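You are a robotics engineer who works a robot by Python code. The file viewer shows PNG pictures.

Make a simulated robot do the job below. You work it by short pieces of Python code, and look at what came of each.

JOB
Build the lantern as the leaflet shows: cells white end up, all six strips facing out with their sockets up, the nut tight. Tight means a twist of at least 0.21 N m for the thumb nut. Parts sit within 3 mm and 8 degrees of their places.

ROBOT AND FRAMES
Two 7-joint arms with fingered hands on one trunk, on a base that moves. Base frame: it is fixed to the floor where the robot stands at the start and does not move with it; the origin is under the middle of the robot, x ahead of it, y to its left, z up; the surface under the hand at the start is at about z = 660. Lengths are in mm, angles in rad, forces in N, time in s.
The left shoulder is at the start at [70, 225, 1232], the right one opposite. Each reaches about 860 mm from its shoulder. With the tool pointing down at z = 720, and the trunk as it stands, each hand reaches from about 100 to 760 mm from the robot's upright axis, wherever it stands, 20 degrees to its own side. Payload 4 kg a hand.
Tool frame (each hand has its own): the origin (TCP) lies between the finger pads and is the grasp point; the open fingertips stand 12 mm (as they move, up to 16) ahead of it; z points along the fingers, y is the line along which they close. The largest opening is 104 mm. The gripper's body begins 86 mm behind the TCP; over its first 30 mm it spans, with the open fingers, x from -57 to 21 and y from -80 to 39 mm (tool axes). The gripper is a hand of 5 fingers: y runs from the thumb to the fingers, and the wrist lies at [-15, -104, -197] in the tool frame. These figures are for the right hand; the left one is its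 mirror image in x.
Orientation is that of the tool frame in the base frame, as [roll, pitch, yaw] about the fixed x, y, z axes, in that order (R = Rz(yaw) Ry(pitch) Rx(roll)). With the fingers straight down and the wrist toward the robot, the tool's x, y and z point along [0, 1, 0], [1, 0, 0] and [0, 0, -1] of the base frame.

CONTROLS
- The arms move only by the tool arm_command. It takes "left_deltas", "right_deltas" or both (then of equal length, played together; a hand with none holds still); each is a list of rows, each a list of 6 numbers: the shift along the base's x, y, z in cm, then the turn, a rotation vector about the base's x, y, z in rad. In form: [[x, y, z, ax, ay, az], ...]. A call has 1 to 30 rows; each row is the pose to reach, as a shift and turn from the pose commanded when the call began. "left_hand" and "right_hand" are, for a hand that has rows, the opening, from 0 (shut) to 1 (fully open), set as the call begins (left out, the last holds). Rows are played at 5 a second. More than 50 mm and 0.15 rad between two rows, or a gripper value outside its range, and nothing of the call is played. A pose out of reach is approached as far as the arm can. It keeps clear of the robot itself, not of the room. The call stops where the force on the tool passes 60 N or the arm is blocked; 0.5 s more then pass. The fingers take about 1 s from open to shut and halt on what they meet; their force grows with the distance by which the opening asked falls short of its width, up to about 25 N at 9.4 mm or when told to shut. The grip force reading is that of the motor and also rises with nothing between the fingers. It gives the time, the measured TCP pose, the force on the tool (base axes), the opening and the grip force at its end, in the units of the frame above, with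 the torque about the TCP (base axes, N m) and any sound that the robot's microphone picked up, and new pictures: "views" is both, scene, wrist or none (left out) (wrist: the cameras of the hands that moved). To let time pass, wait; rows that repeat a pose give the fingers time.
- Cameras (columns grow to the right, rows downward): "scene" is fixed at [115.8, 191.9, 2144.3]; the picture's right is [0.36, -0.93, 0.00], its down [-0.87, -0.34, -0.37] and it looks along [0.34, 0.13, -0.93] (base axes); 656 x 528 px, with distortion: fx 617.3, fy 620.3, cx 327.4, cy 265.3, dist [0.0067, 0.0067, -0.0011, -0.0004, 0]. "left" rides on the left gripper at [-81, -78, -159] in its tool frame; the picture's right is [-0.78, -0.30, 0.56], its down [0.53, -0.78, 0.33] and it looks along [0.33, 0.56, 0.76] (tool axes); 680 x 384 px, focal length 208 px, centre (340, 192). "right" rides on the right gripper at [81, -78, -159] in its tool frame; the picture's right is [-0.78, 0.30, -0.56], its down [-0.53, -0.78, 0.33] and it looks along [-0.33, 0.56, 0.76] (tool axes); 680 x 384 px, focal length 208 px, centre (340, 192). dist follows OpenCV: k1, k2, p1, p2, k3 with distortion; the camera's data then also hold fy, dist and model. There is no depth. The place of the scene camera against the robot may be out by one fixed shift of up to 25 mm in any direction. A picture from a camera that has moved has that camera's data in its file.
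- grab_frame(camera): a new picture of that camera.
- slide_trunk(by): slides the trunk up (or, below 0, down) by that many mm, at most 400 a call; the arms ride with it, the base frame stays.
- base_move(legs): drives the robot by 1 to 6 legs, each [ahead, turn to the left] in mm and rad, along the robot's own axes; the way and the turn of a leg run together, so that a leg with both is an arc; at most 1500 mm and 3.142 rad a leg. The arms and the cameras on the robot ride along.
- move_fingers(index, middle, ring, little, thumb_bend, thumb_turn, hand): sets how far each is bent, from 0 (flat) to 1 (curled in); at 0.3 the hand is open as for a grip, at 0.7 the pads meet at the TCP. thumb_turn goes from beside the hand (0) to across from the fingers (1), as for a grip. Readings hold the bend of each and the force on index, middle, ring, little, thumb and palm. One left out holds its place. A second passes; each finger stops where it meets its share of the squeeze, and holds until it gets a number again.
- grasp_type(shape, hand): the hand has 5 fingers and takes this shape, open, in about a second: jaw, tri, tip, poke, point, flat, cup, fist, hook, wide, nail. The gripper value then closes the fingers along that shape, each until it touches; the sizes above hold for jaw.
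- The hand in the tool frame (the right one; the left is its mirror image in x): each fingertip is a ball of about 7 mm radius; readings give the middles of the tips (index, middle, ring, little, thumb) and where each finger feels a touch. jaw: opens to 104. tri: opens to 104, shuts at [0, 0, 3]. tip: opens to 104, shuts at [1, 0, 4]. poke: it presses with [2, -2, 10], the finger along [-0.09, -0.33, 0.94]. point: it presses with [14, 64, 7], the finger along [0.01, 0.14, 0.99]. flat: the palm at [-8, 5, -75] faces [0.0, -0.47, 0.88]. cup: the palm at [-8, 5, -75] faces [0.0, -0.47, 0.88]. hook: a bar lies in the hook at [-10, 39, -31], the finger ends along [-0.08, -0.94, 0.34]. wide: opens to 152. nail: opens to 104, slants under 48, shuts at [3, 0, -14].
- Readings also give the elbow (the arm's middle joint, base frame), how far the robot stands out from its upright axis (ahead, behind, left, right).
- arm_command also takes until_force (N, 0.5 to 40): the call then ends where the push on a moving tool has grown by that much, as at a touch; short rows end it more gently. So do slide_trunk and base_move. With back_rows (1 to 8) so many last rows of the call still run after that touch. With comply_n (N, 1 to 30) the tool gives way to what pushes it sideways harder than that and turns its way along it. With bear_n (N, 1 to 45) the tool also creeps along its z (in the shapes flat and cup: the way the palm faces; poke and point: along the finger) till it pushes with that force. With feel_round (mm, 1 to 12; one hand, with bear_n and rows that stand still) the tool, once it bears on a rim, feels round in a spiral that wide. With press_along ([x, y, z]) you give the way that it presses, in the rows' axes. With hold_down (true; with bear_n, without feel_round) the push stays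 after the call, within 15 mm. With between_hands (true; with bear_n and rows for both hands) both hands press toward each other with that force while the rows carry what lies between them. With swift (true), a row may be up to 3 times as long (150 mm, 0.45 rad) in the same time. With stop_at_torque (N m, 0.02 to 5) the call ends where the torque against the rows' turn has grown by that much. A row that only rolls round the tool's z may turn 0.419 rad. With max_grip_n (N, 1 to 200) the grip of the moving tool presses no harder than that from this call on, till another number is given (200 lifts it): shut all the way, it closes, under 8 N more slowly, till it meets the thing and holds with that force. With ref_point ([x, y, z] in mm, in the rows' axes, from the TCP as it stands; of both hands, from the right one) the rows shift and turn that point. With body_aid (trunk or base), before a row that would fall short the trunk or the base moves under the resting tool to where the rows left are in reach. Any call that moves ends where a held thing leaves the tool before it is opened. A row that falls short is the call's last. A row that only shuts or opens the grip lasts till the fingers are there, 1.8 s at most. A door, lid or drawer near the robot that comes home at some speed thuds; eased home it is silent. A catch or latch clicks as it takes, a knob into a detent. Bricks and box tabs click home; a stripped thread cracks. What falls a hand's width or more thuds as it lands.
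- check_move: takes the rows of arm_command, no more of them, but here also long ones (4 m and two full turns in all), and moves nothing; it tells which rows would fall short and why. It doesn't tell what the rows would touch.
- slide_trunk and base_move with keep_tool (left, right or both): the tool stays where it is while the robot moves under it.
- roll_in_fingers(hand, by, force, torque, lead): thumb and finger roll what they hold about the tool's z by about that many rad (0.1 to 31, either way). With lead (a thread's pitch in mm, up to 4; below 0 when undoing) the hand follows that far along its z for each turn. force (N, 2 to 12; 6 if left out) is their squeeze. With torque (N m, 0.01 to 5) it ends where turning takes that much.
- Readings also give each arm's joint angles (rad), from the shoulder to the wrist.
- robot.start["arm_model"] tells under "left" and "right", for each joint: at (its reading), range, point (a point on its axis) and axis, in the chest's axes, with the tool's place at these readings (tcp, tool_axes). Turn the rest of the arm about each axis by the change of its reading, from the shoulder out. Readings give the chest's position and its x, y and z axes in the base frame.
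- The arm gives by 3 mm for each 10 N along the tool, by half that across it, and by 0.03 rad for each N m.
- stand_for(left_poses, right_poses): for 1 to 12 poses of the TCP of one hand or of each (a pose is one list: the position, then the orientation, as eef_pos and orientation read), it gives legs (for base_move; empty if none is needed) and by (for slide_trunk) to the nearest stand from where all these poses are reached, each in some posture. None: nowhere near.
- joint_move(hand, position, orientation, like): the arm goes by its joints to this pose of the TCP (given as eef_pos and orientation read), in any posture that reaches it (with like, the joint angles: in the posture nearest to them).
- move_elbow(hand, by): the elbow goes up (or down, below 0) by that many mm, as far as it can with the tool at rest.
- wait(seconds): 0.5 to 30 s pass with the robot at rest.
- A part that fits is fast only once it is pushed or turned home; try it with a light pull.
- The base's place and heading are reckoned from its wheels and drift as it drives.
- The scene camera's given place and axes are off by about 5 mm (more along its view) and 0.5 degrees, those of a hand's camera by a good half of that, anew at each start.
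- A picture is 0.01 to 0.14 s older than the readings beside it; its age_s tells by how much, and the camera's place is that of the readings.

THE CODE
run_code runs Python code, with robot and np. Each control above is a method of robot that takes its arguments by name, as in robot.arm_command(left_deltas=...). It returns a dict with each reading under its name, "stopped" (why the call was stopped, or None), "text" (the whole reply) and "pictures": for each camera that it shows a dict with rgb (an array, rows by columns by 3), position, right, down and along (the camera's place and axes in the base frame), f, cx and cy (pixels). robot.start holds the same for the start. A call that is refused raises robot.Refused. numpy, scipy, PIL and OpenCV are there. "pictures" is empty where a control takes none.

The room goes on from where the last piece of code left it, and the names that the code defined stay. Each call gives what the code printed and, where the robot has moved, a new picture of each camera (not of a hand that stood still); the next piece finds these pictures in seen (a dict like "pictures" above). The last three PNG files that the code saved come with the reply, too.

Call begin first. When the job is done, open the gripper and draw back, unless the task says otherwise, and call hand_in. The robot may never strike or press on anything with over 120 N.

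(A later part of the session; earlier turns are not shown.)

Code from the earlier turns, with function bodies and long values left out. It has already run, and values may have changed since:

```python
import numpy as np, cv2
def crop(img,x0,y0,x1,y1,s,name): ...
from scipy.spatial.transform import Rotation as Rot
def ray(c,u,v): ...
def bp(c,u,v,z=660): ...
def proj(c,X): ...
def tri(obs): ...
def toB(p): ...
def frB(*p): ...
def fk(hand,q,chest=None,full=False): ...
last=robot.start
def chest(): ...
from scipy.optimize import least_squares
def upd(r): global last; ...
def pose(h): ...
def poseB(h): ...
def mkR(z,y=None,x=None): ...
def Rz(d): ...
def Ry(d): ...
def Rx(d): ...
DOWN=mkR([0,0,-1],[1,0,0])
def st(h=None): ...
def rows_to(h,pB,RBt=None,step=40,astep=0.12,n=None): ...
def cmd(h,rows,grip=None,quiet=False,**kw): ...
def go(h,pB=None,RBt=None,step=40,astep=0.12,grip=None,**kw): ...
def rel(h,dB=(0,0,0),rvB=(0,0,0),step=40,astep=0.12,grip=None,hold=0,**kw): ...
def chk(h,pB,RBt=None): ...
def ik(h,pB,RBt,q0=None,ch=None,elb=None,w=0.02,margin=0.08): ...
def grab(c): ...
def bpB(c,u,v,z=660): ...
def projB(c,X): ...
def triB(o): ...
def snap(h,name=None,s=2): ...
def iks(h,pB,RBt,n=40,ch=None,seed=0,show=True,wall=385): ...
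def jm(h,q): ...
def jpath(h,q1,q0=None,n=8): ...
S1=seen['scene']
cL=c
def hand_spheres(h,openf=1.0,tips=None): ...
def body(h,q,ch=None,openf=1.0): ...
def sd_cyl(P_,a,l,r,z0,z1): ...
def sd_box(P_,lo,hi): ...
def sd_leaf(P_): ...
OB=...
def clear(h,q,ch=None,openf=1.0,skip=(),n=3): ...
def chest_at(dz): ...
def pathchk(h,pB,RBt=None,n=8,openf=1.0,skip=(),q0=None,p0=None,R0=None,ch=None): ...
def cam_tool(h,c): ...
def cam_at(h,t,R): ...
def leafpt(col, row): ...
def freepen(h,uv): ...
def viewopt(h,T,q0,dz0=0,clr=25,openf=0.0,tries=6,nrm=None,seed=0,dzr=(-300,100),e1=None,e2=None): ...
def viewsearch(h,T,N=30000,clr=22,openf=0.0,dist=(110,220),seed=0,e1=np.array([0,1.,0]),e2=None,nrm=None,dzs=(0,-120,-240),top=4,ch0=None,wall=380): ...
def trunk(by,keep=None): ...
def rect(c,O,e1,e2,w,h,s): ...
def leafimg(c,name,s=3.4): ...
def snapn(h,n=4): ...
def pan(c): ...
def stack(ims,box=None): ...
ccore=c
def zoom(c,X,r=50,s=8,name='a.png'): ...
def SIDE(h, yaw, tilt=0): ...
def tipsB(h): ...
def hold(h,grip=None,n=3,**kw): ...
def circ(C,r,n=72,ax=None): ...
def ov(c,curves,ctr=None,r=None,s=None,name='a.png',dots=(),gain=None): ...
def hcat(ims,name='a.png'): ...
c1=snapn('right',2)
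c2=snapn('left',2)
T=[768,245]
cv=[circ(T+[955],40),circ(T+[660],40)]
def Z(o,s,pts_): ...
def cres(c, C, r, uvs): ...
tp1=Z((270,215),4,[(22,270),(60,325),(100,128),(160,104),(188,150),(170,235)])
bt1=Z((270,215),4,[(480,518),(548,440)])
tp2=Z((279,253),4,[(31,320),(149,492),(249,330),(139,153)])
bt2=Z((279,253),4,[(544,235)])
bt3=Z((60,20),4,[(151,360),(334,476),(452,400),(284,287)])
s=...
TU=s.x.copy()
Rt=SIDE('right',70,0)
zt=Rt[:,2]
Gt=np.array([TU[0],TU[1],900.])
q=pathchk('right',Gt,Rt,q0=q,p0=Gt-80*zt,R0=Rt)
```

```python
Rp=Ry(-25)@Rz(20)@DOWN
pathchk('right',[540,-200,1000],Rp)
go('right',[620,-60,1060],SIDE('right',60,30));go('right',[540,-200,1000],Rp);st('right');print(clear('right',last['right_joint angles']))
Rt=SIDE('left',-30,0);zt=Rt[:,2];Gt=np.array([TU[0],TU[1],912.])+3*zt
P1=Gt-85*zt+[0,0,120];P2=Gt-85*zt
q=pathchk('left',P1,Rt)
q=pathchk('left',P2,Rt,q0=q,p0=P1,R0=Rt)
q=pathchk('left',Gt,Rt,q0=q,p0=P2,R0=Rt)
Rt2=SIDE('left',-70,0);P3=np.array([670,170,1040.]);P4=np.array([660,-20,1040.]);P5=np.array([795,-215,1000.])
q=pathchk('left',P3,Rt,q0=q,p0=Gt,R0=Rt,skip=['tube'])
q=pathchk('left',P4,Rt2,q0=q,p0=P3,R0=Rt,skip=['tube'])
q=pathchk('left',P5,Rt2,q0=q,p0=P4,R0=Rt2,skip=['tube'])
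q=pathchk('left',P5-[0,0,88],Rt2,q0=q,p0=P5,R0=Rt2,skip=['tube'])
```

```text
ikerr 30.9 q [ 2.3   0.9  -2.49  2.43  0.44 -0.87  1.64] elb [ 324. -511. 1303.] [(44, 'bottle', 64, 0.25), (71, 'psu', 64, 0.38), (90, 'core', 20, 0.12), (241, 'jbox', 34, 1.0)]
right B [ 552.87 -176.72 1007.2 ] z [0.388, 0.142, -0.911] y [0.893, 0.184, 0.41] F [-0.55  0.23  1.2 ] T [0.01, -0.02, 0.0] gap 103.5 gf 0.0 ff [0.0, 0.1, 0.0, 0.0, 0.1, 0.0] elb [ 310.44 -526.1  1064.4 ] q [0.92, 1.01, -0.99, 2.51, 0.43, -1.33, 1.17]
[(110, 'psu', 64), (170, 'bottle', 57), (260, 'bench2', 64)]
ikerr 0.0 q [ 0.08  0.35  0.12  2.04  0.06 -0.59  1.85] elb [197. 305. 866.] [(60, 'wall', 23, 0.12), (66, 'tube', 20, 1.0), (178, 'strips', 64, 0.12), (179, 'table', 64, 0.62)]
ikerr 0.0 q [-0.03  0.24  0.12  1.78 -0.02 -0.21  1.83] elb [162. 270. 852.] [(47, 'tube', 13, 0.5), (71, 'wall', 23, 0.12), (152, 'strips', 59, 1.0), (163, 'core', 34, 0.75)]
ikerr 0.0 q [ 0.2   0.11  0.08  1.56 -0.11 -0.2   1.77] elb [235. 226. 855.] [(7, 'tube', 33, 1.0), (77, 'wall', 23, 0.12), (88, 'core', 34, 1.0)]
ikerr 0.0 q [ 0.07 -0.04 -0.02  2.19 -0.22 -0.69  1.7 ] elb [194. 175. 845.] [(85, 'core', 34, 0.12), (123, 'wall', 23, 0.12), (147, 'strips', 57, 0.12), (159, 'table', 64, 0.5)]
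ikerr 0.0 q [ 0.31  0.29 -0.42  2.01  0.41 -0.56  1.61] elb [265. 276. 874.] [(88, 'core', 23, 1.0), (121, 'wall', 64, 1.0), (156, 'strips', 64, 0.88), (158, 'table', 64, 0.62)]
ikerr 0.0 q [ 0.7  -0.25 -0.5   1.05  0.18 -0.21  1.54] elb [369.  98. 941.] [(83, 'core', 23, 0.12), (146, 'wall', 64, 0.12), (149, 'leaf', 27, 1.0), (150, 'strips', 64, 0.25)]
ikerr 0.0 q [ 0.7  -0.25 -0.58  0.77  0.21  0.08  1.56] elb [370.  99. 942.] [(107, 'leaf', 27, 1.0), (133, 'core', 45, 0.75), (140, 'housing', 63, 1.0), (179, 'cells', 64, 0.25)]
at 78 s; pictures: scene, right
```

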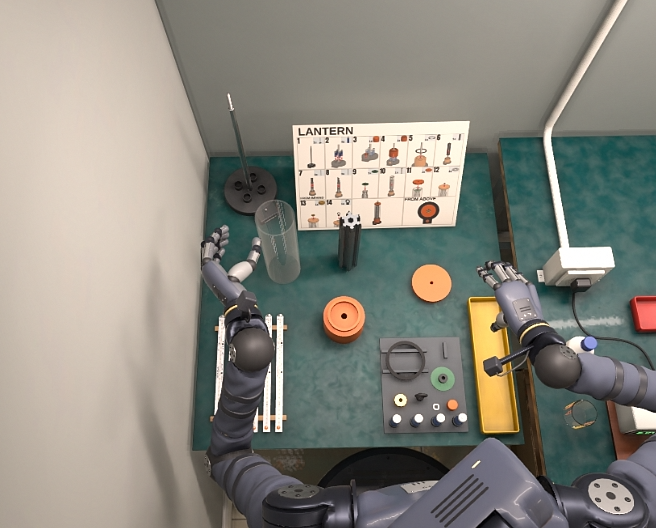

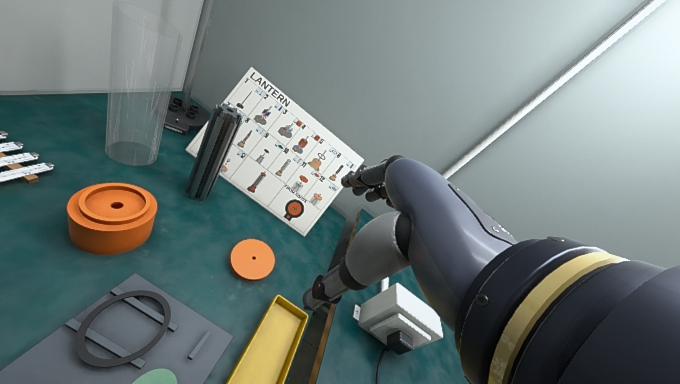

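```python
Rp=Ry(-25)@Rz(25)@DOWN
pathchk('right',[640,-370,1100],Rp)
go('right',[640,-370,1100],Rp);st('right')
go('left',P1,Rt,grip=1.0);st('left');go('left',P2,Rt,step=30);st('left');print(clear('left',last['left_joint angles']))
go('left',Gt-45*zt,Rt,step=20);st('left')
c1=snapn('left',2);c2=snapn('right',2)
cv=[circ(TU[:3],TU[3]),circ([TU[0],TU[1],660],TU[3])]
hcat([ov(c1,cv[:1],name=None,s=4,r=90),ov(c2,cv,name=None,s=4,dots=[tipsB('left')])],'a.png')
```

```text
ikerr 11.3 q [ 2.6   1.37 -2.48  2.03  1.33 -0.6   0.31] elb [ 206. -581. 1232.] [(151, 'bottle', 34, 0.5), (226, 'jbox', 34, 0.62), (238, 'psu', 34, 0.75), (260, 'bench2', 34, 0.12)]
right B [ 641.11 -371.76 1101.4 ] z [0.423, 0.001, -0.906] y [0.821, 0.422, 0.384] F [ 0.83 -0.34  0.3 ] T [0.05, -0.0, 0.01] gap 103.5 gf 0.1 ff [0.1, 0.0, 0.0, 0.0, 0.0, 0.0] elb [ 221.   -584.09 1155.6 ] q [1.11, 1.41, -0.83, 2.03, 1.27, -0.85, 0.19]
left B [ 693.38  287.25 1033.1 ] z [0.863, -0.505, 0.002] y [0.505, 0.863, 0.005] F [-0.4  0.6 -0.5] T [-0.01, 0.0, 0.01] gap 103.3 gf 0.0 ff [0.0, 0.0, 0.0, 0.0, 0.0, 0.0] elb [201.35 304.55 866.3 ] q [0.09, 0.34, 0.12, 2.04, 0.07, -0.59, 1.84]
left B [689.58 285.89 911.7 ] z [0.863, -0.505, 0.0] y [0.505, 0.863, 0.003] F [-0.71 -0.14  0.1 ] T [0.02, -0.02, 0.0] gap 103.6 gf 0.0 ff [0.0, 0.0, 0.0, 0.0, 0.0, 0.0] elb [160.37 268.12 852.7 ] q [-0.03, 0.23, 0.13, 1.79, 0.02, -0.21, 1.78]
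[(47, 'tube', 13), (72, 'wall', 23), (153, 'strips', 59)]
left B [725.1 269.2 912.8] z [0.869, -0.495, 0.006] y [0.495, 0.869, -0.004] F [ 0.54 -0.01  0.1 ] T [-0.04, 0.04, 0.0] gap 103.6 gf 0.1 ff [0.0, 0.1, 0.1, 0.0, 0.1, 0.0] elb [195.55 247.45 850.  ] q [0.08, 0.17, 0.1, 1.69, -0.07, -0.22, 1.8]
at 83 s; pictures: scene, right, left, a.png
```

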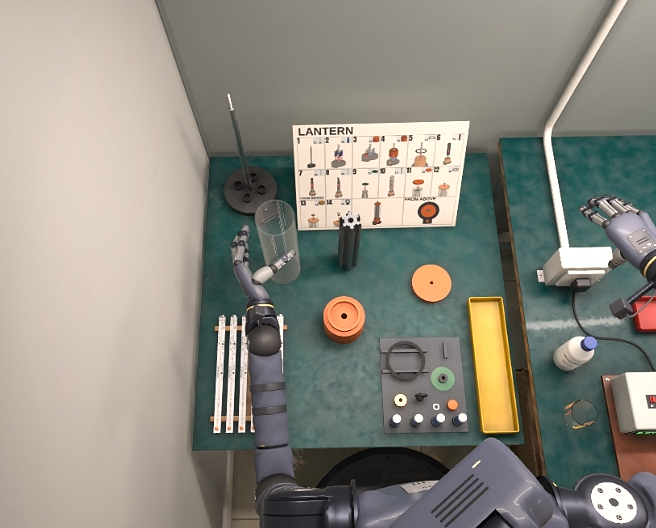

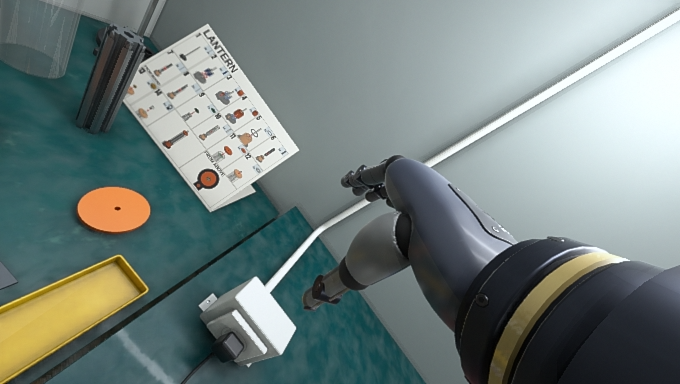

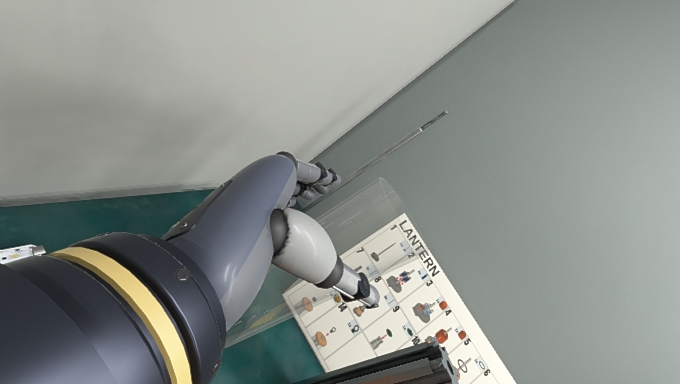

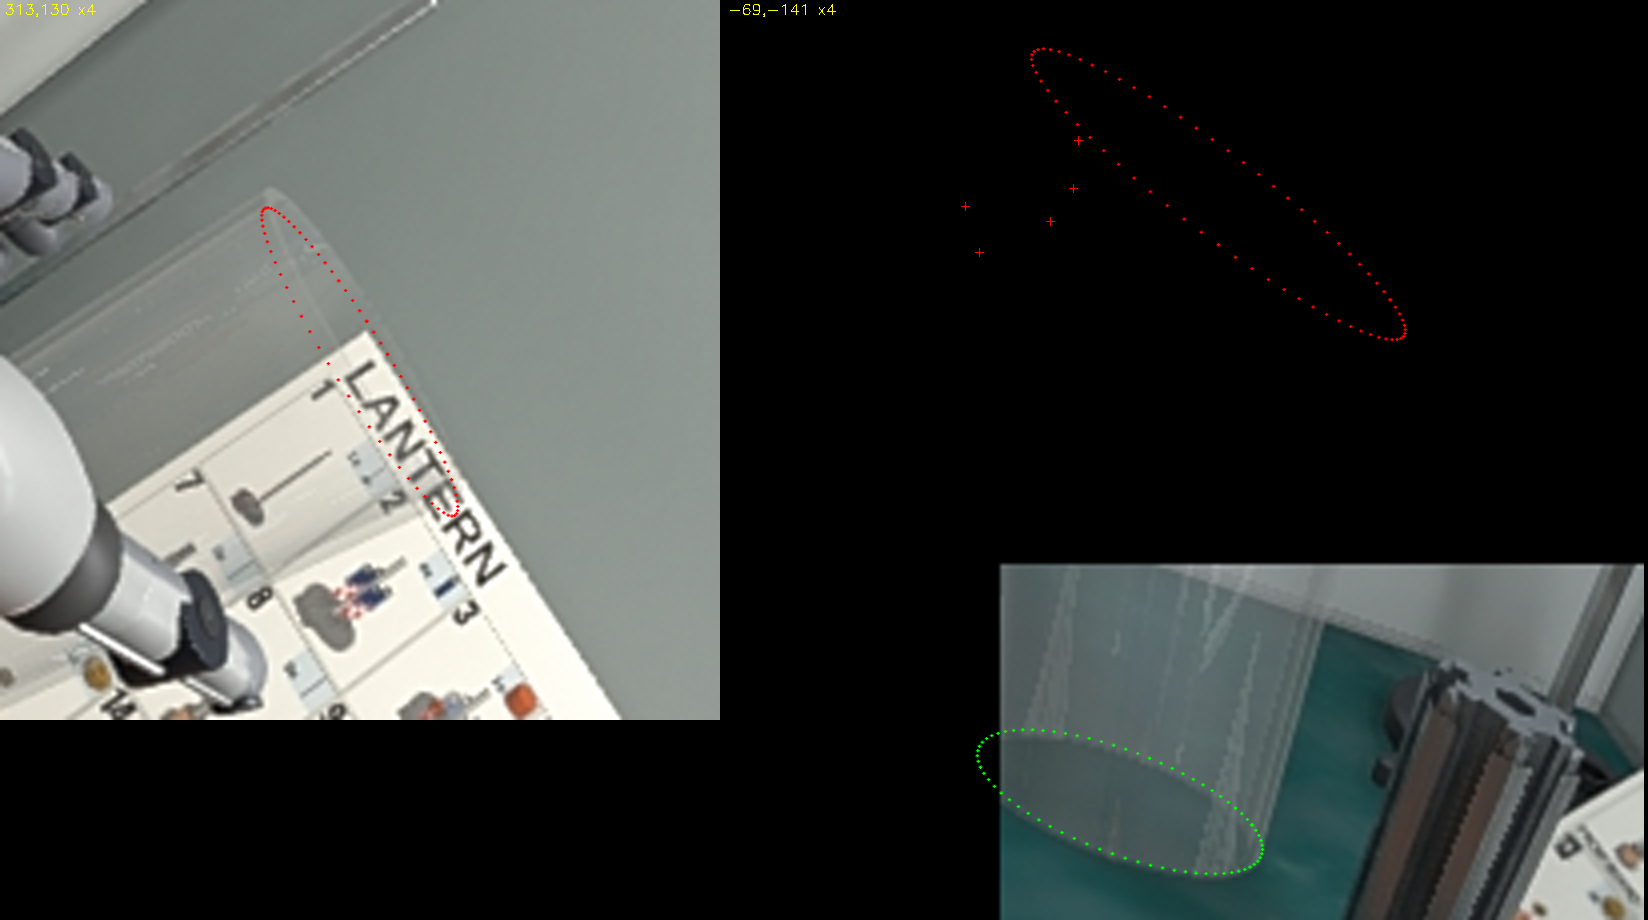

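```python
go('left',Gt+1.5*Rt[:,1],Rt,step=12,until_force=3);st('left')
hold('left',0.0,6,max_grip_n=14);st('left');print(last['left_fingertips'])
rel('left',[0,0,15],step=5,hold=2);st('left');print(last['left_fingertips'])
c1=snapn('left',2);c2=snapn('right',2)
```

```text
left B [767.52 245.12 910.5 ] z [0.869, -0.495, -0.008] y [0.495, 0.869, 0.0] F [0.04 0.63 0.5 ] T [0.04, 0.02, 0.03] gap 103.7 gf 0.0 ff [0.4, 0.0, 0.1, 0.0, 0.0, 0.0] elb [237.33 224.17 852.3 ] q [0.2, 0.09, 0.08, 1.56, -0.12, -0.21, 1.76]
left B [767.5  245.34 910.6 ] z [0.869, -0.495, -0.008] y [0.495, 0.869, 0.0] F [0.28 0.42 0.6 ] T [-0.0, -0.06, -0.02] gap 91.9 gf 13.7 ff [8.9, 5.3, 2.9, 0.0, 17.6, 0.0] elb [237.33 224.17 852.3 ] q [0.2, 0.09, 0.08, 1.56, -0.12, -0.21, 1.76]
[[-6.4, 52.7, 4.1], [10.7, 48.6, 4.1], [28.3, 49.3, 0.2], [42.9, 56.1, -18.1], [0.3, -51.9, 4.3]]
left B [767.65 245.17 925.7 ] z [0.869, -0.495, -0.008] y [0.495, 0.869, -0.002] F [-0.32 -0.52 -3.3 ] T [-0.03, -0.01, 0.01] gap 88.1 gf 13.6 ff [7.3, 4.7, 2.3, 1.5, 15.7, 0.1] elb [242.24 224.53 856.8 ] q [0.21, 0.1, 0.08, 1.6, -0.1, -0.26, 1.75]
[[-5.9, 48.0, 5.1], [11.0, 46.2, 4.4], [28.8, 46.4, -0.4], [43.2, 50.8, -15.6], [-0.5, -50.3, 4.5]]
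at 88 s; pictures: scene, left
```

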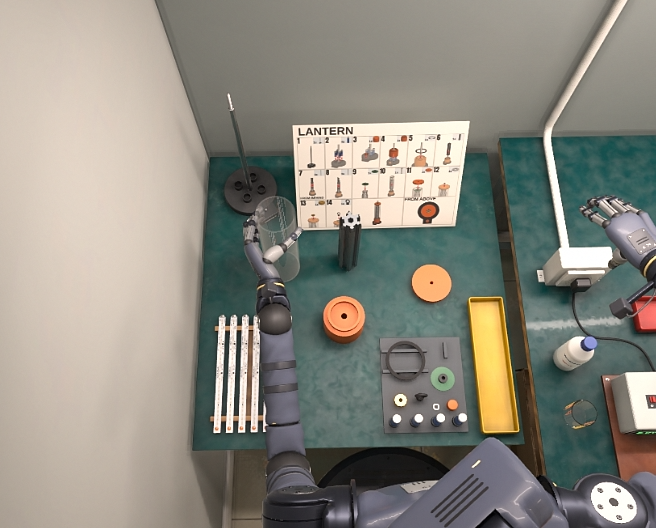

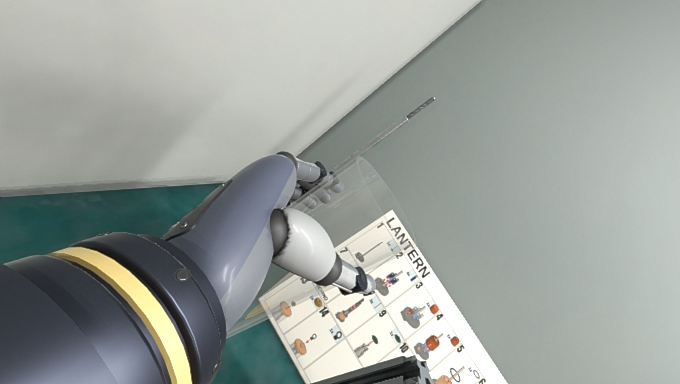

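```python
upd(robot.wait(seconds=1.5));st('left');print(last['left_fingertips'])
c3=snapn('left',2);c4=snapn('right',2);sc=grab('scene')
cv=[circ([TU[0],TU[1]+1,963+15],TU[3]),circ([TU[0],TU[1]+1,675],TU[3])]
hcat([ov(c1,cv[:1],name=None,s=4,r=70),ov(c3,cv[:1],name=None,s=4,r=70),ov(c4,cv[1:],name=None,s=4,r=60)],'a.png')
hcat([zoom(S1,(280,240),55,6,None),zoom(sc,(280,240),55,6,None)],'b.png')
```

```text
left B [767.69 245.26 925.5 ] z [0.869, -0.495, -0.008] y [0.495, 0.869, -0.002] F [-1.41 -0.28 -2.9 ] T [-0.05, 0.01, -0.02] gap 87.3 gf 14.1 ff [5.9, 3.8, 3.0, 4.5, 16.9, 0.1] elb [242.24 224.53 856.8 ] q [0.21, 0.1, 0.08, 1.6, -0.11, -0.26, 1.75]
[[-6.1, 47.1, 4.6], [10.7, 45.2, 3.8], [27.2, 45.9, 0.2], [43.5, 48.6, -14.8], [0.2, -51.3, 4.5]]
at 90 s; pictures: scene, a.png, b.png
```

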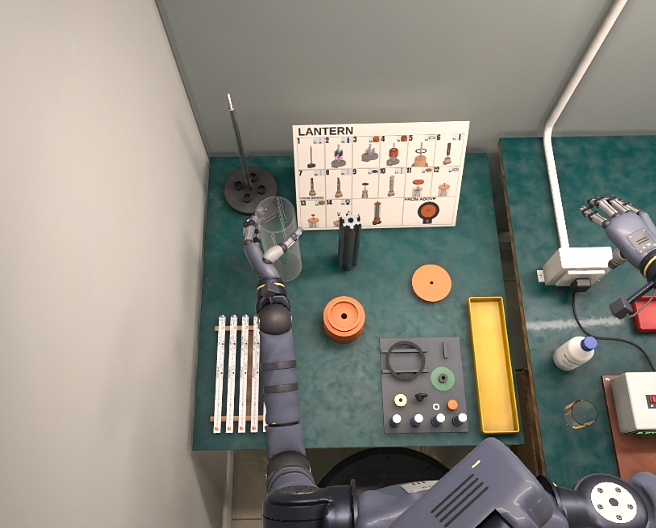

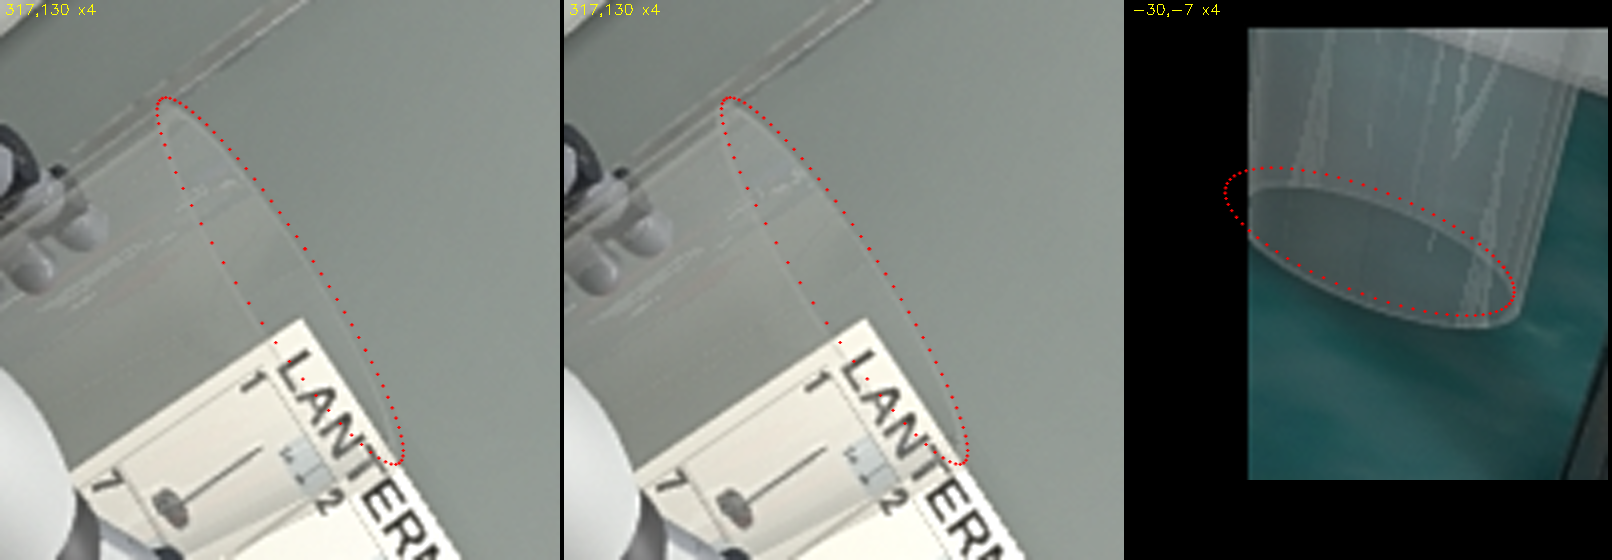

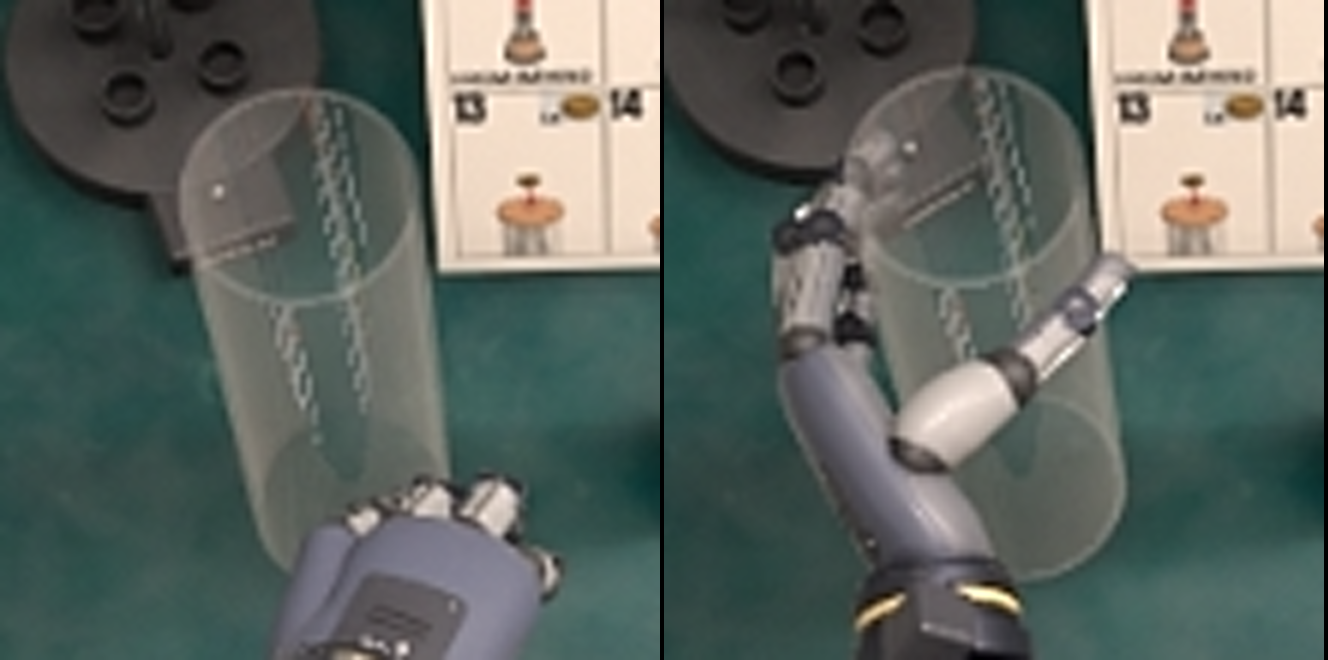

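```python
go('left',[760,240,1030],Rt,step=20);go('left',P3,Rt,step=20);st('left')
go('left',P4,Rt2,step=20,astep=0.07);st('left');print(clear('left',last['left_joint angles'],skip=['tube']))
go('left',P5,Rt2,step=20);go('left',[795,-215,935],Rt2,step=15);st('left');print(last['left_fingertips'])
c3=snapn('left',2);c4=snapn('right',2)
p,_=poseB('left');C=p-4*Rt2[:,2]
cv=[circ(C+[0,0,52],TU[3]),circ(C+[0,0,-251],TU[3])]
hcat([ov(c3,cv[:1],name=None,s=4,r=70),ov(c4,cv[1:],name=None,s=5,r=60)],'a.png')
```

```text
left B [ 671.27  172.19 1039.9 ] z [0.865, -0.501, -0.001] y [0.501, 0.865, 0.0] F [ 0.63  1.26 -1.8 ] T [-0.0, 0.07, 0.01] gap 87.2 gf 14.3 ff [5.8, 4.1, 3.2, 1.9, 15.1, 0.0] elb [205.5  257.41 853.2 ] q [0.09, 0.21, -0.17, 2.18, -0.38, -0.77, 2.08]
left B [ 660.07  -21.34 1039.5 ] z [0.343, -0.939, 0.0] y [0.939, 0.343, -0.001] F [-0.71 -0.14 -2.2 ] T [-0.02, 0.02, 0.0] gap 87.3 gf 13.8 ff [5.6, 4.1, 3.1, 0.9, 13.8, 0.1] elb [289.23 323.06 900.6 ] q [0.41, 0.44, -0.59, 2.0, 0.2, -0.5, 1.98]
[(73, 'wall', 64), (89, 'core', 23), (176, 'strips', 64)]
left B [ 795.67 -214.06  935.1 ] z [0.343, -0.939, 0.0] y [0.939, 0.343, -0.001] F [-0.35  0.47 -3.1 ] T [-0.05, 0.03, -0.03] gap 87.1 gf 14.2 ff [5.5, 3.7, 2.5, 1.3, 13.1, 0.0] elb [367.32 106.56 938.1 ] q [0.69, -0.24, -0.56, 0.87, -0.53, -0.01, 2.29]
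[[-6.1, 47.1, 4.6], [12.1, 44.9, 5.8], [28.1, 45.4, 1.6], [43.1, 50.0, -14.7], [0.3, -50.0, 4.7]]
at 101 s; pictures: scene, left, a.png
```

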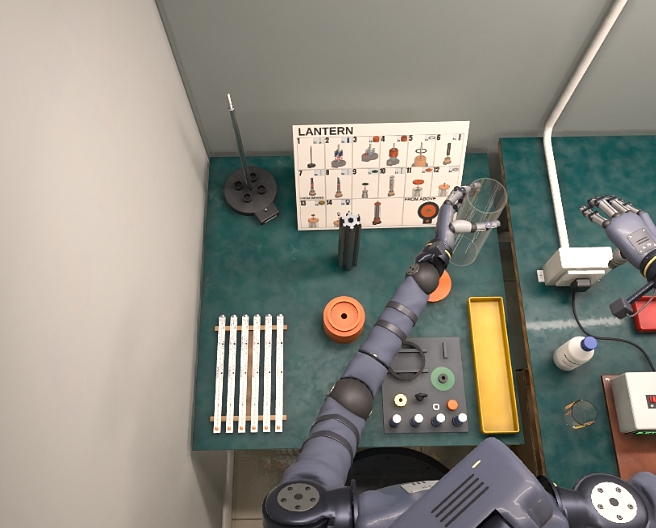

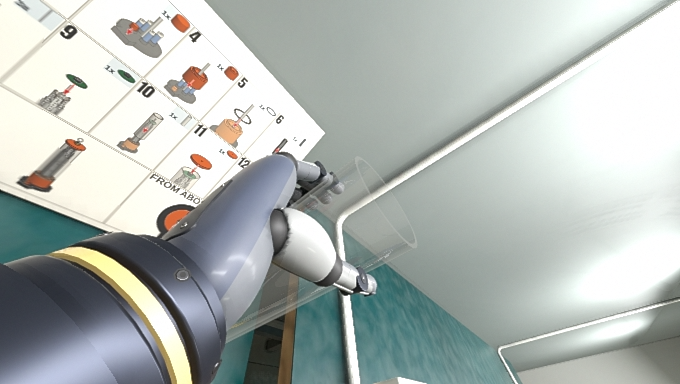

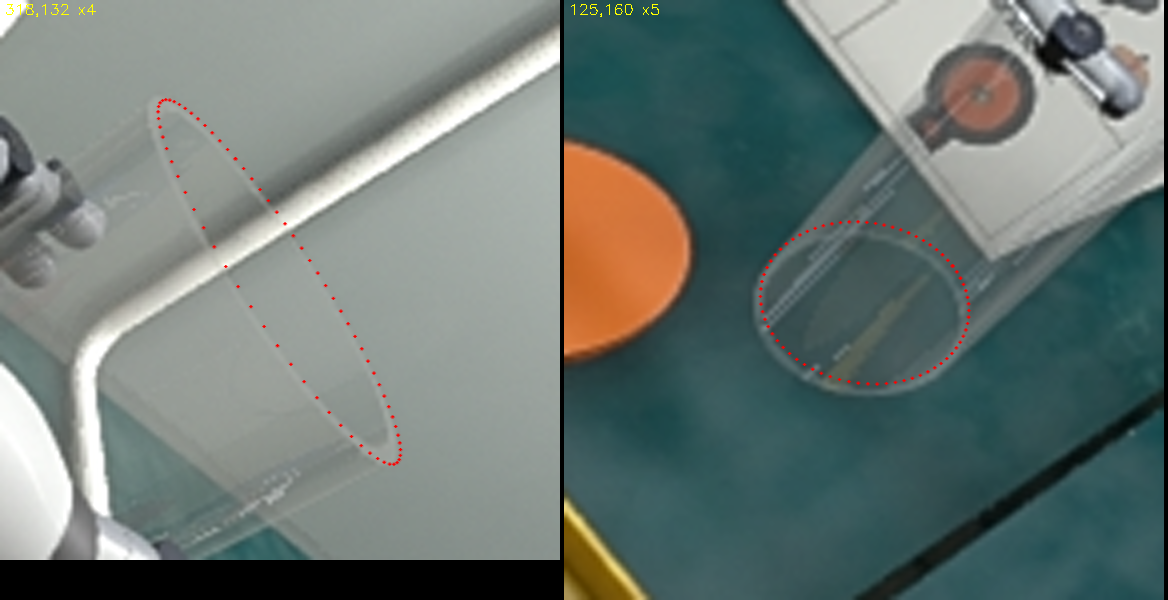

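```python
r=rel('left',[0,0,-32],step=2,until_force=3.0);st('left')
hold('left',None,3);st('left')
```

```text
left B [ 793.38 -214.63  932.8 ] z [0.343, -0.939, 0.0] y [0.939, 0.343, -0.001] F [ 0.75  0.23 -2.3 ] T [-0.01, 0.04, 0.0] gap 87.1 gf 13.4 ff [5.4, 3.7, 2.6, 1.5, 13.2, 0.1] elb [367.86 101.04 936.  ] q [0.69, -0.24, -0.56, 0.87, -0.54, -0.0, 2.29]
left B [ 793.3  -214.81  932.9 ] z [0.343, -0.939, 0.0] y [0.939, 0.343, -0.001] F [-0.63  0.58 -2.3 ] T [-0.02, -0.05, 0.01] gap 87.1 gf 13.7 ff [5.4, 3.7, 2.7, 1.5, 13.2, 0.1] elb [367.86 101.04 936.  ] q [0.69, -0.24, -0.56, 0.87, -0.54, -0.0, 2.29]
at 102 s; pictures: scene
```

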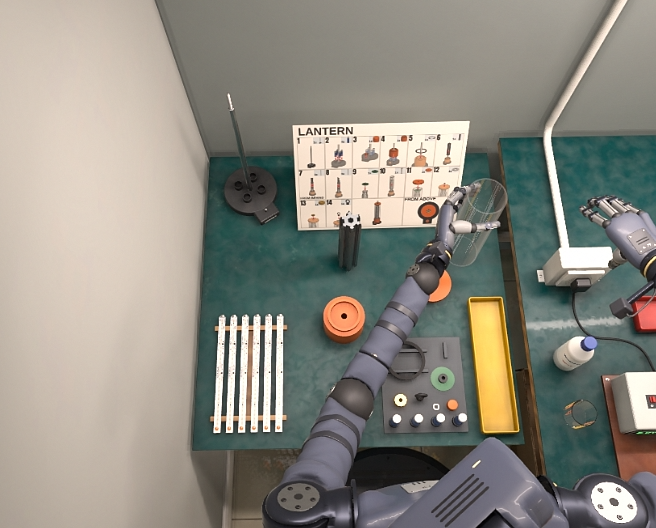

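```python
print(r['text'])
```

```text
clock: 101.5
left_eef_pos: [815.3, 103.9, 932.8]
left_orientation: [-1.202, 1.57, -2.032]
left_ft_force: [0.6, 0.5, -2.3]
left_wrist_torque: [-0.02, 0.03, 0.0]
left_finger_gap: 87.1
left_finger_force: 13.4
left_shape: jaw
left_bend: [0.39, 0.4, 0.4, 0.39, 0.35, 0.99]
left_finger forces: [5.4, 3.7, 2.6, 1.5, 13.2, 0.1]
left_fingertips: [[-6.1, 47.1, 4.6], [11.6, 46.6, 5.3], [28.1, 45.4, 1.6], [43.1, 50.0, -14.7], [0.3, -50.0, 4.7]]
left_touch: [[-6.8, 43.3, -12.9], [12.0, 41.2, 3.3], [28.0, 40.8, -0.4], [44.2, 33.7, -31.6], [-1.7, -39.7, -23.1]]
left_joint angles: [0.688, -0.243, -0.557, 0.867, -0.538, -0.002, 2.288]
left_elbow: [301.6, 233.6, 936.0]
left hand out of reach, approached as far as the arm can: row 3 (row 3: the arm would meet the robot's body; short by 5.0 mm and 0.0 rad)
right_eef_pos: [733.5, -100.9, 1101.5]
right_orientation: [2.742, 0.178, 2.36]
right_ft_force: [1.0, 0.2, 0.6]
right_wrist_torque: [-0.01, 0.02, 0.01]
right_finger_gap: 103.5
right_finger_force: 0.0
right_shape: jaw
right_bend: [0.3, 0.3, 0.3, 0.32, 0.3, 0.97]
right_finger forces: [0.0, 0.1, 0.0, 0.0, 0.0, 0.1]
right_fingertips: [[6.5, 59.0, 3.1], [-10.6, 58.8, 4.3], [-27.4, 59.6, 0.0], [-42.9, 55.4, -17.8], [-0.2, -60.1, 1.0]]
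right_joint angles: [1.11, 1.405, -0.831, 2.026, 1.274, -0.857, 0.188]
right_elbow: [426.2, -454.2, 1155.0]
left joints allow a turn about the tool's z of: [0.0, -1.745]
trunk travel left (down, up): [-667.0, 273.0]
robot x, y, heading: [88.4, 2.8, 0.394]
stands out: [771.0, 270.0, 308.0, 619.0]
chest position: [89.1, 0.3, 1173.5]
chest axes: [[0.924, 0.3825, -0.0005], [-0.3825, 0.924, 0.0003], [0.0006, -0.0001, 1.0]]
at 102 s; pictures: none, as the robot has not moved
```

```python
KNOWN=('clock','_eef_pos','_orientation','_ft_force','_wrist_torque','_finger_gap','_finger_force','_shape','_bend','_finger forces','_fingertips','_touch','_joint angles','_elbow','trunk travel','robot x, y','stands out','chest pos','chest axes','joints allow')
def extra(r):
    for ln in r['text'].split('\n'):
        k=ln.split(':')[0]
        if ln.strip() and not any(s in k for s in KNOWN):print('  >>',ln[:400])
def upd(r):
    global last
    d={k:v for k,v in last.items() if not k.endswith('_touch')};d.update({k:v for k,v in r.items() if k!='pictures'});last=d;extra(r);return r
def cmd(h,rows,grip=None,**kw):
    a={h+'_deltas':[[float(x) for x in r] for r in rows]}
    if grip is not None:a[h+'_hand']=float(grip)
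    return upd(robot.arm_command(**a,**kw))
r=upd(robot.slide_trunk(by=-15));st('left')
for i in range(8):
    r=upd(robot.slide_trunk(by=-2));f=last['left_ft_force'][2];print(poseB('left')[0],f)
    if f>0.5:break
st('left')
```

```text
left B [ 793.9  -213.87  918.2 ] z [0.343, -0.939, 0.0] y [0.939, 0.343, -0.001] F [ 0.12 -0.48 -2.7 ] T [0.0, -0.02, 0.0] gap 87.4 gf 14.2 ff [5.5, 3.6, 2.7, 1.4, 13.3, 0.1] elb [364.85  99.25 924.4 ] q [0.69, -0.25, -0.55, 0.86, -0.6, 0.01, 2.34]
[ 795.  -214.1  917. ] -2.3
[ 795.42 -213.09  914.3 ] -2.9
[ 795.49 -215.28  911.7 ] -1.6
[ 794.51 -214.77  910.8 ] -1.2
[ 793.78 -213.39  911.  ] 2.9
left B [ 793.78 -213.39  911.  ] z [0.341, -0.94, -0.0] y [0.94, 0.341, 0.002] F [ 1.45 -0.16  2.9 ] T [0.06, -0.03, -0.03] gap 87.4 gf 14.6 ff [5.5, 3.6, 2.7, 1.1, 12.9, 0.0] elb [364.86 101.63 912.9 ] q [0.69, -0.24, -0.56, 0.87, -0.69, -0.0, 2.44]
at 107 s; pictures: scene, right, left
```

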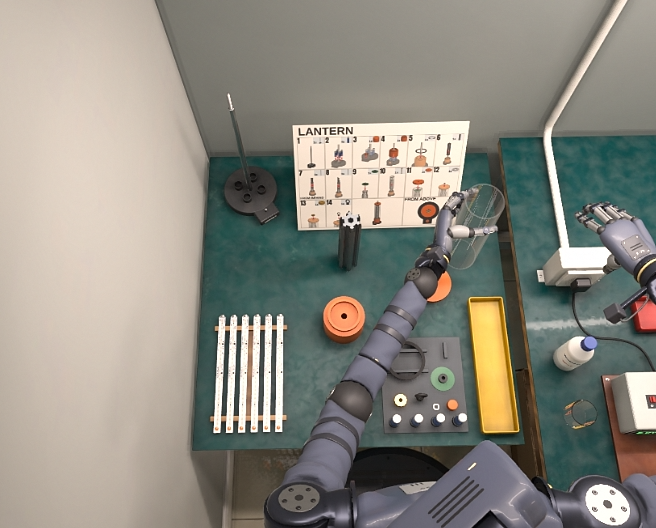

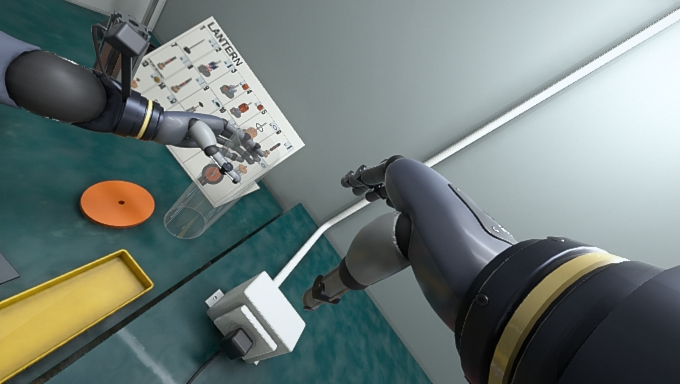

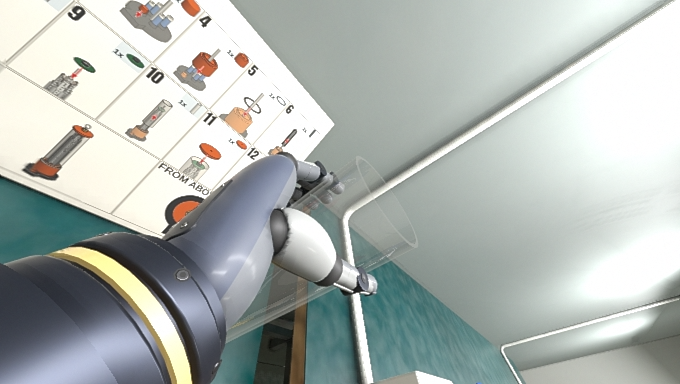

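```python
hold('left',0.9,3);st('left');hold('left',1.0,3);st('left')
rel('left',-75*Rt2[:,2],step=8,until_force=2.5);st('left')
c4=snapn('right',2);TU=np.array([794-1.5,-213.4+4,963,44.5])
ov(c4,[circ(TU[:3],TU[3]),circ([TU[0],TU[1],660],TU[3])],s=5);
```

```text
>> left_mean force: [-0.09, -0.33, -1.03]
  >> right_mean force: [0.11, 0.21, 0.06]
left B [ 794.8  -213.81  912.2 ] z [0.341, -0.94, 0.0] y [0.94, 0.341, -0.001] F [ 0.32  0.52 -0.8 ] T [0.02, -0.02, 0.04] gap 94.2 gf 0.2 ff [3.1, 0.0, 0.0, 0.0, 3.5, 0.0] elb [368.9  102.24 914.6 ] q [0.69, -0.24, -0.57, 0.88, -0.69, -0.01, 2.45]
  >> left_mean force: [0.0, 0.14, -0.16]
  >> right_mean force: [-0.01, -0.05, -0.04]
left B [ 793.52 -215.33  909.8 ] z [0.341, -0.94, 0.0] y [0.94, 0.341, -0.003] F [-0.15 -0.37  0.2 ] T [0.03, 0.01, -0.01] gap 101.3 gf 0.0 ff [0.0, 0.0, 0.1, 0.1, 0.2, 0.0] elb [364.62 100.54 912.  ] q [0.69, -0.24, -0.56, 0.87, -0.69, -0.0, 2.44]
left B [ 768.22 -142.61  907.4 ] z [0.341, -0.94, 0.0] y [0.94, 0.341, -0.003] F [0.61 0.18 0.3 ] T [-0.02, 0.01, 0.03] gap 101.3 gf 0.0 ff [0.0, 0.0, 0.0, 0.0, 0.0, 0.0] elb [354.91 193.23 886.  ] q [0.62, 0.05, -0.76, 1.2, -0.5, -0.12, 2.5]
at 115 s; pictures: scene, left, a.png
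```

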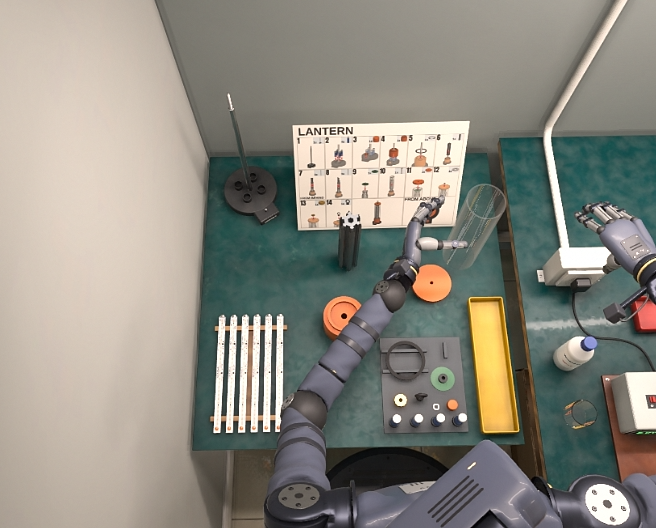

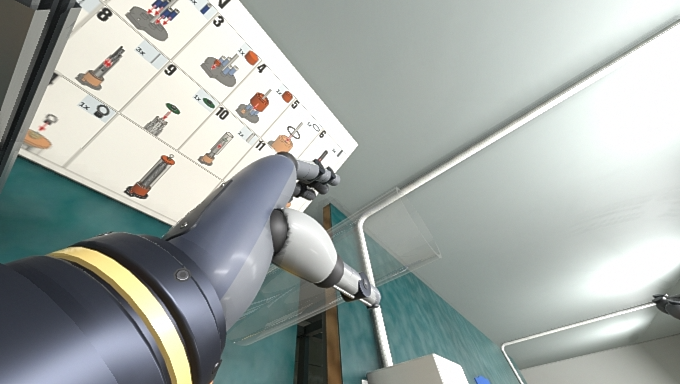

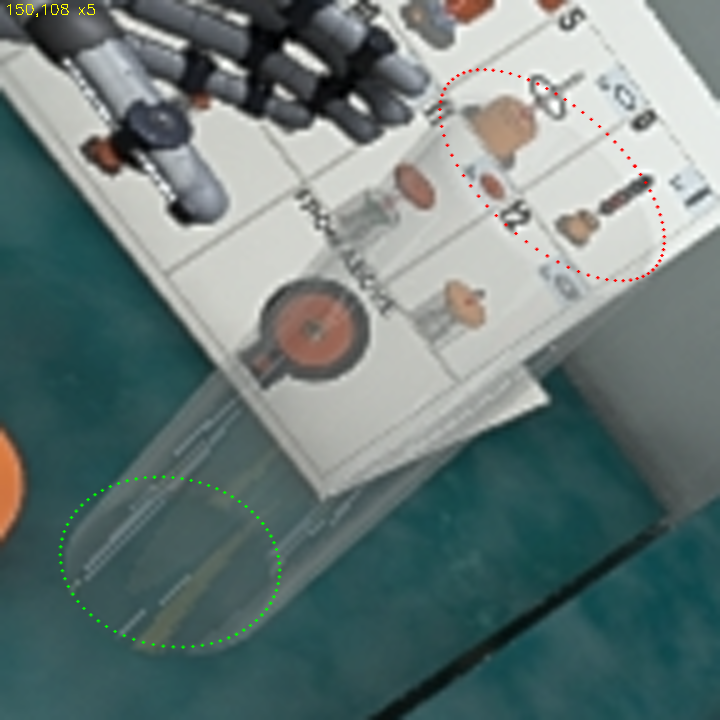

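```python
KNOWN=KNOWN+('mean force',)
OB['tube']=lambda P_:sd_cyl(P_,793,-213,45,660,965);OB['rod']=lambda P_:sd_cyl(P_,980,338,6,660,1096);OB['base']=lambda P_:sd_cyl(P_,980,338,76,660,690)
go('left',[750,-120,1040],Rt2,grip=0.5)
Rd=SIDE('left',-20,35)
pathchk('left',[740,240,1000],Rd,openf=.5)
go('left',[720,100,1050],SIDE('left',-40,15));go('left',[760,240,980],Rd);st('left')
for i in range(2):
    r=upd(robot.base_move(legs=[[0,-0.19]],keep_tool='both'));print(r['stopped'],r['robot x, y, heading'],toB(r['chest position']));st()
    print(clear('left',last['left_joint angles']),clear('right',last['right_joint angles']))
    if toB(last['left_elbow'])[1]>365:break
```

```text
ikerr 0.0 q [ 0.92  0.82 -0.88  1.93  0.18 -1.48  2.35] elb [ 345.  423. 1016.] [(-26, 'wall', 64, 1.0), (65, 'core', 27, 0.5), (108, 'tube', 20, 0.12), (220, 'rod', 6, 1.0)]
  >> the left forearm leant on something, up to 32 N
left B [760.2  236.02 982.  ] z [0.765, -0.284, -0.578] y [0.35, 0.937, 0.003] F [0.22 0.02 0.4 ] T [0.01, -0.02, -0.02] gap 51.6 gf 0.1 ff [0.1, 0.1, 0.1, 0.1, 0.1, 0.0] elb [ 351.12  411.01 1001.3 ] q [0.89, 0.77, -0.86, 1.85, 0.15, -1.42, 2.32]
  >> the left forearm leant on something, up to 19 N
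  >> stops so far: 1
  >> stopped in leg 1: the robot was blocked (the scanner: something stands in an arm's way); the commanded pose is now the measured one
stopped in leg 1: the robot was blocked (the scanner: something stands in an arm's way); the commanded pose is now the measured one [88.3, 2.8, 0.389] [  82.72  -36.26 1147.8 ]
left B [759.66 235.49 984.2 ] z [0.772, -0.28, -0.571] y [0.346, 0.938, 0.007] F [-0.53  0.54 -0.7 ] T [-0.01, 0.01, 0.02] gap 51.6 gf 0.1 ff [0.1, 0.1, 0.0, 0.0, 0.0, 0.1] elb [ 352.7   406.46 1001.5 ] q [0.88, 0.78, -0.86, 1.86, 0.13, -1.42, 2.33]
right B [ 639.96 -373.23 1076.3 ] z [0.424, 0.004, -0.906] y [0.82, 0.423, 0.386] F [0.26 0.11 0.5 ] T [-0.0, -0.01, -0.01] gap 103.5 gf 0.0 ff [0.0, 0.0, 0.0, 0.1, 0.0, 0.0] elb [ 222.55 -581.37 1130.8 ] q [1.15, 1.4, -0.88, 2.02, 1.28, -0.85, 0.19]
[(-11, 'wall', 64), (99, 'core', 34), (186, 'rod', 6)] [(154, 'bottle', 34), (170, 'tube', 6), (175, 'psu', 64)]
at 123 s; pictures: scene, left
```

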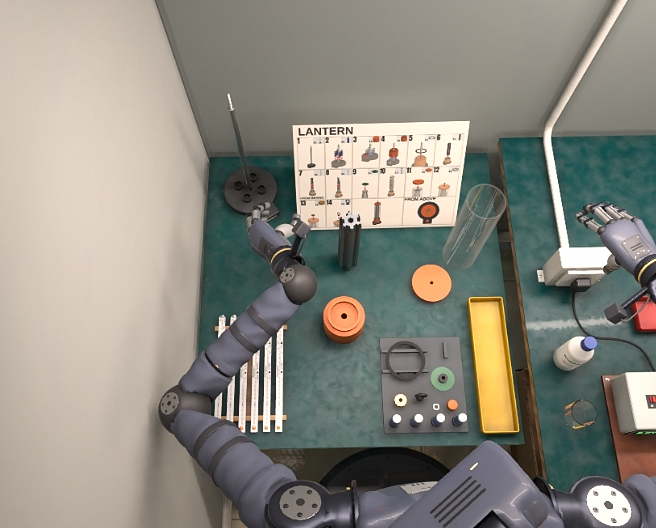

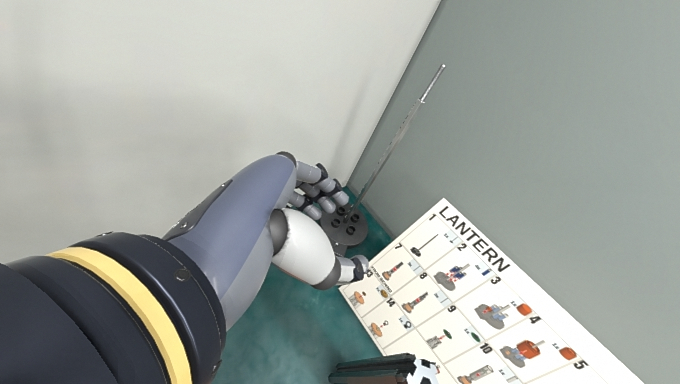

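```python
r=upd(robot.move_elbow(hand='left',by=-110));st('left');print(clear('left',last['left_joint angles']))
class Unsafe(Exception):pass
def plan(h,pB,RBt=None,n=8,openf=None,skip=(),q0=None,p0=None,R0=None,ch=None):
    if p0 is None:p0,R0=poseB(h)
    if openf is None:openf=min(1.3,last[h+'_finger_gap']/104)
    pB=p0 if pB is None else np.array(pB,float)
    RBt=R0 if RBt is None else RBt;q=np.array(last[h+'_joint angles'] if q0 is None else q0);rv=Rot.from_matrix(RBt@R0.T).as_rotvec();worst={};emax=0
    for s in np.linspace(0,1,n+1)[1:]:
        q,e,el,w=ik(h,p0+(pB-p0)*s,Rot.from_rotvec(rv*s).as_matrix()@R0,q,ch,margin=0.02);emax=max(emax,e)
        for d,k,i in clear(h,q,ch,openf,skip,n=5):
            if k not in worst or d<worst[k][0]:worst[k]=(d,i,round(float(s),2))
    return q,emax,el,sorted([(v[0],k,v[1],v[2]) for k,v in worst.items()])
def sgo(h,pB=None,RBt=None,minclr=12,wallclr=25,skip=(),grip=None,verbose=True,**kw):
    of=None if grip is None else max(grip,last[h+'_finger_gap']/104)
    q,e,el,w=plan(h,pB,RBt,skip=skip,openf=of)
    bad=[x for x in w if x[0]<(wallclr if x[1] in('wall','bottle','psu','bench2') else minclr)]
    if bad or e>3: raise Unsafe(f'{h} to {pB}: ikerr {e:.1f} q {q} elb {el.round()} {w[:3]}')
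    r=go(h,pB,RBt,grip=grip,**kw)
    c_=clear(h,last[h+'_joint angles'],openf=min(1.3,last[h+'_finger_gap']/104),skip=skip)
    if verbose:print(h,poseB(h)[0].round(1),'elb',toB(last[h+'_elbow']).round(),c_[:2])
    if r['stopped'] and 'until_force' not in kw: raise Unsafe('stopped '+r['stopped'])
    if 'out of reach' in r['text'] or 'leant' in r['text']: raise Unsafe('short or leant')
    return r
OB['wall']=lambda P_:455-P_[:,1]
```

```text
>> the left forearm leant on something, up to 7 N
  >> stops so far: 1
left B [760.45 236.89 982.3 ] z [0.769, -0.283, -0.574] y [0.347, 0.938, 0.003] F [-0.25 -0.87  0.6 ] T [-0.02, -0.02, 0.0] gap 51.6 gf 0.0 ff [0.0, 0.0, 0.1, 0.1, 0.0, 0.0] elb [338.25 287.17 890.8 ] q [0.56, 0.31, -0.24, 1.86, -0.18, -1.41, 1.75]
[(101, 'core', 34), (110, 'wall', 64), (159, 'strips', 64)]
at 125 s; pictures: scene
```

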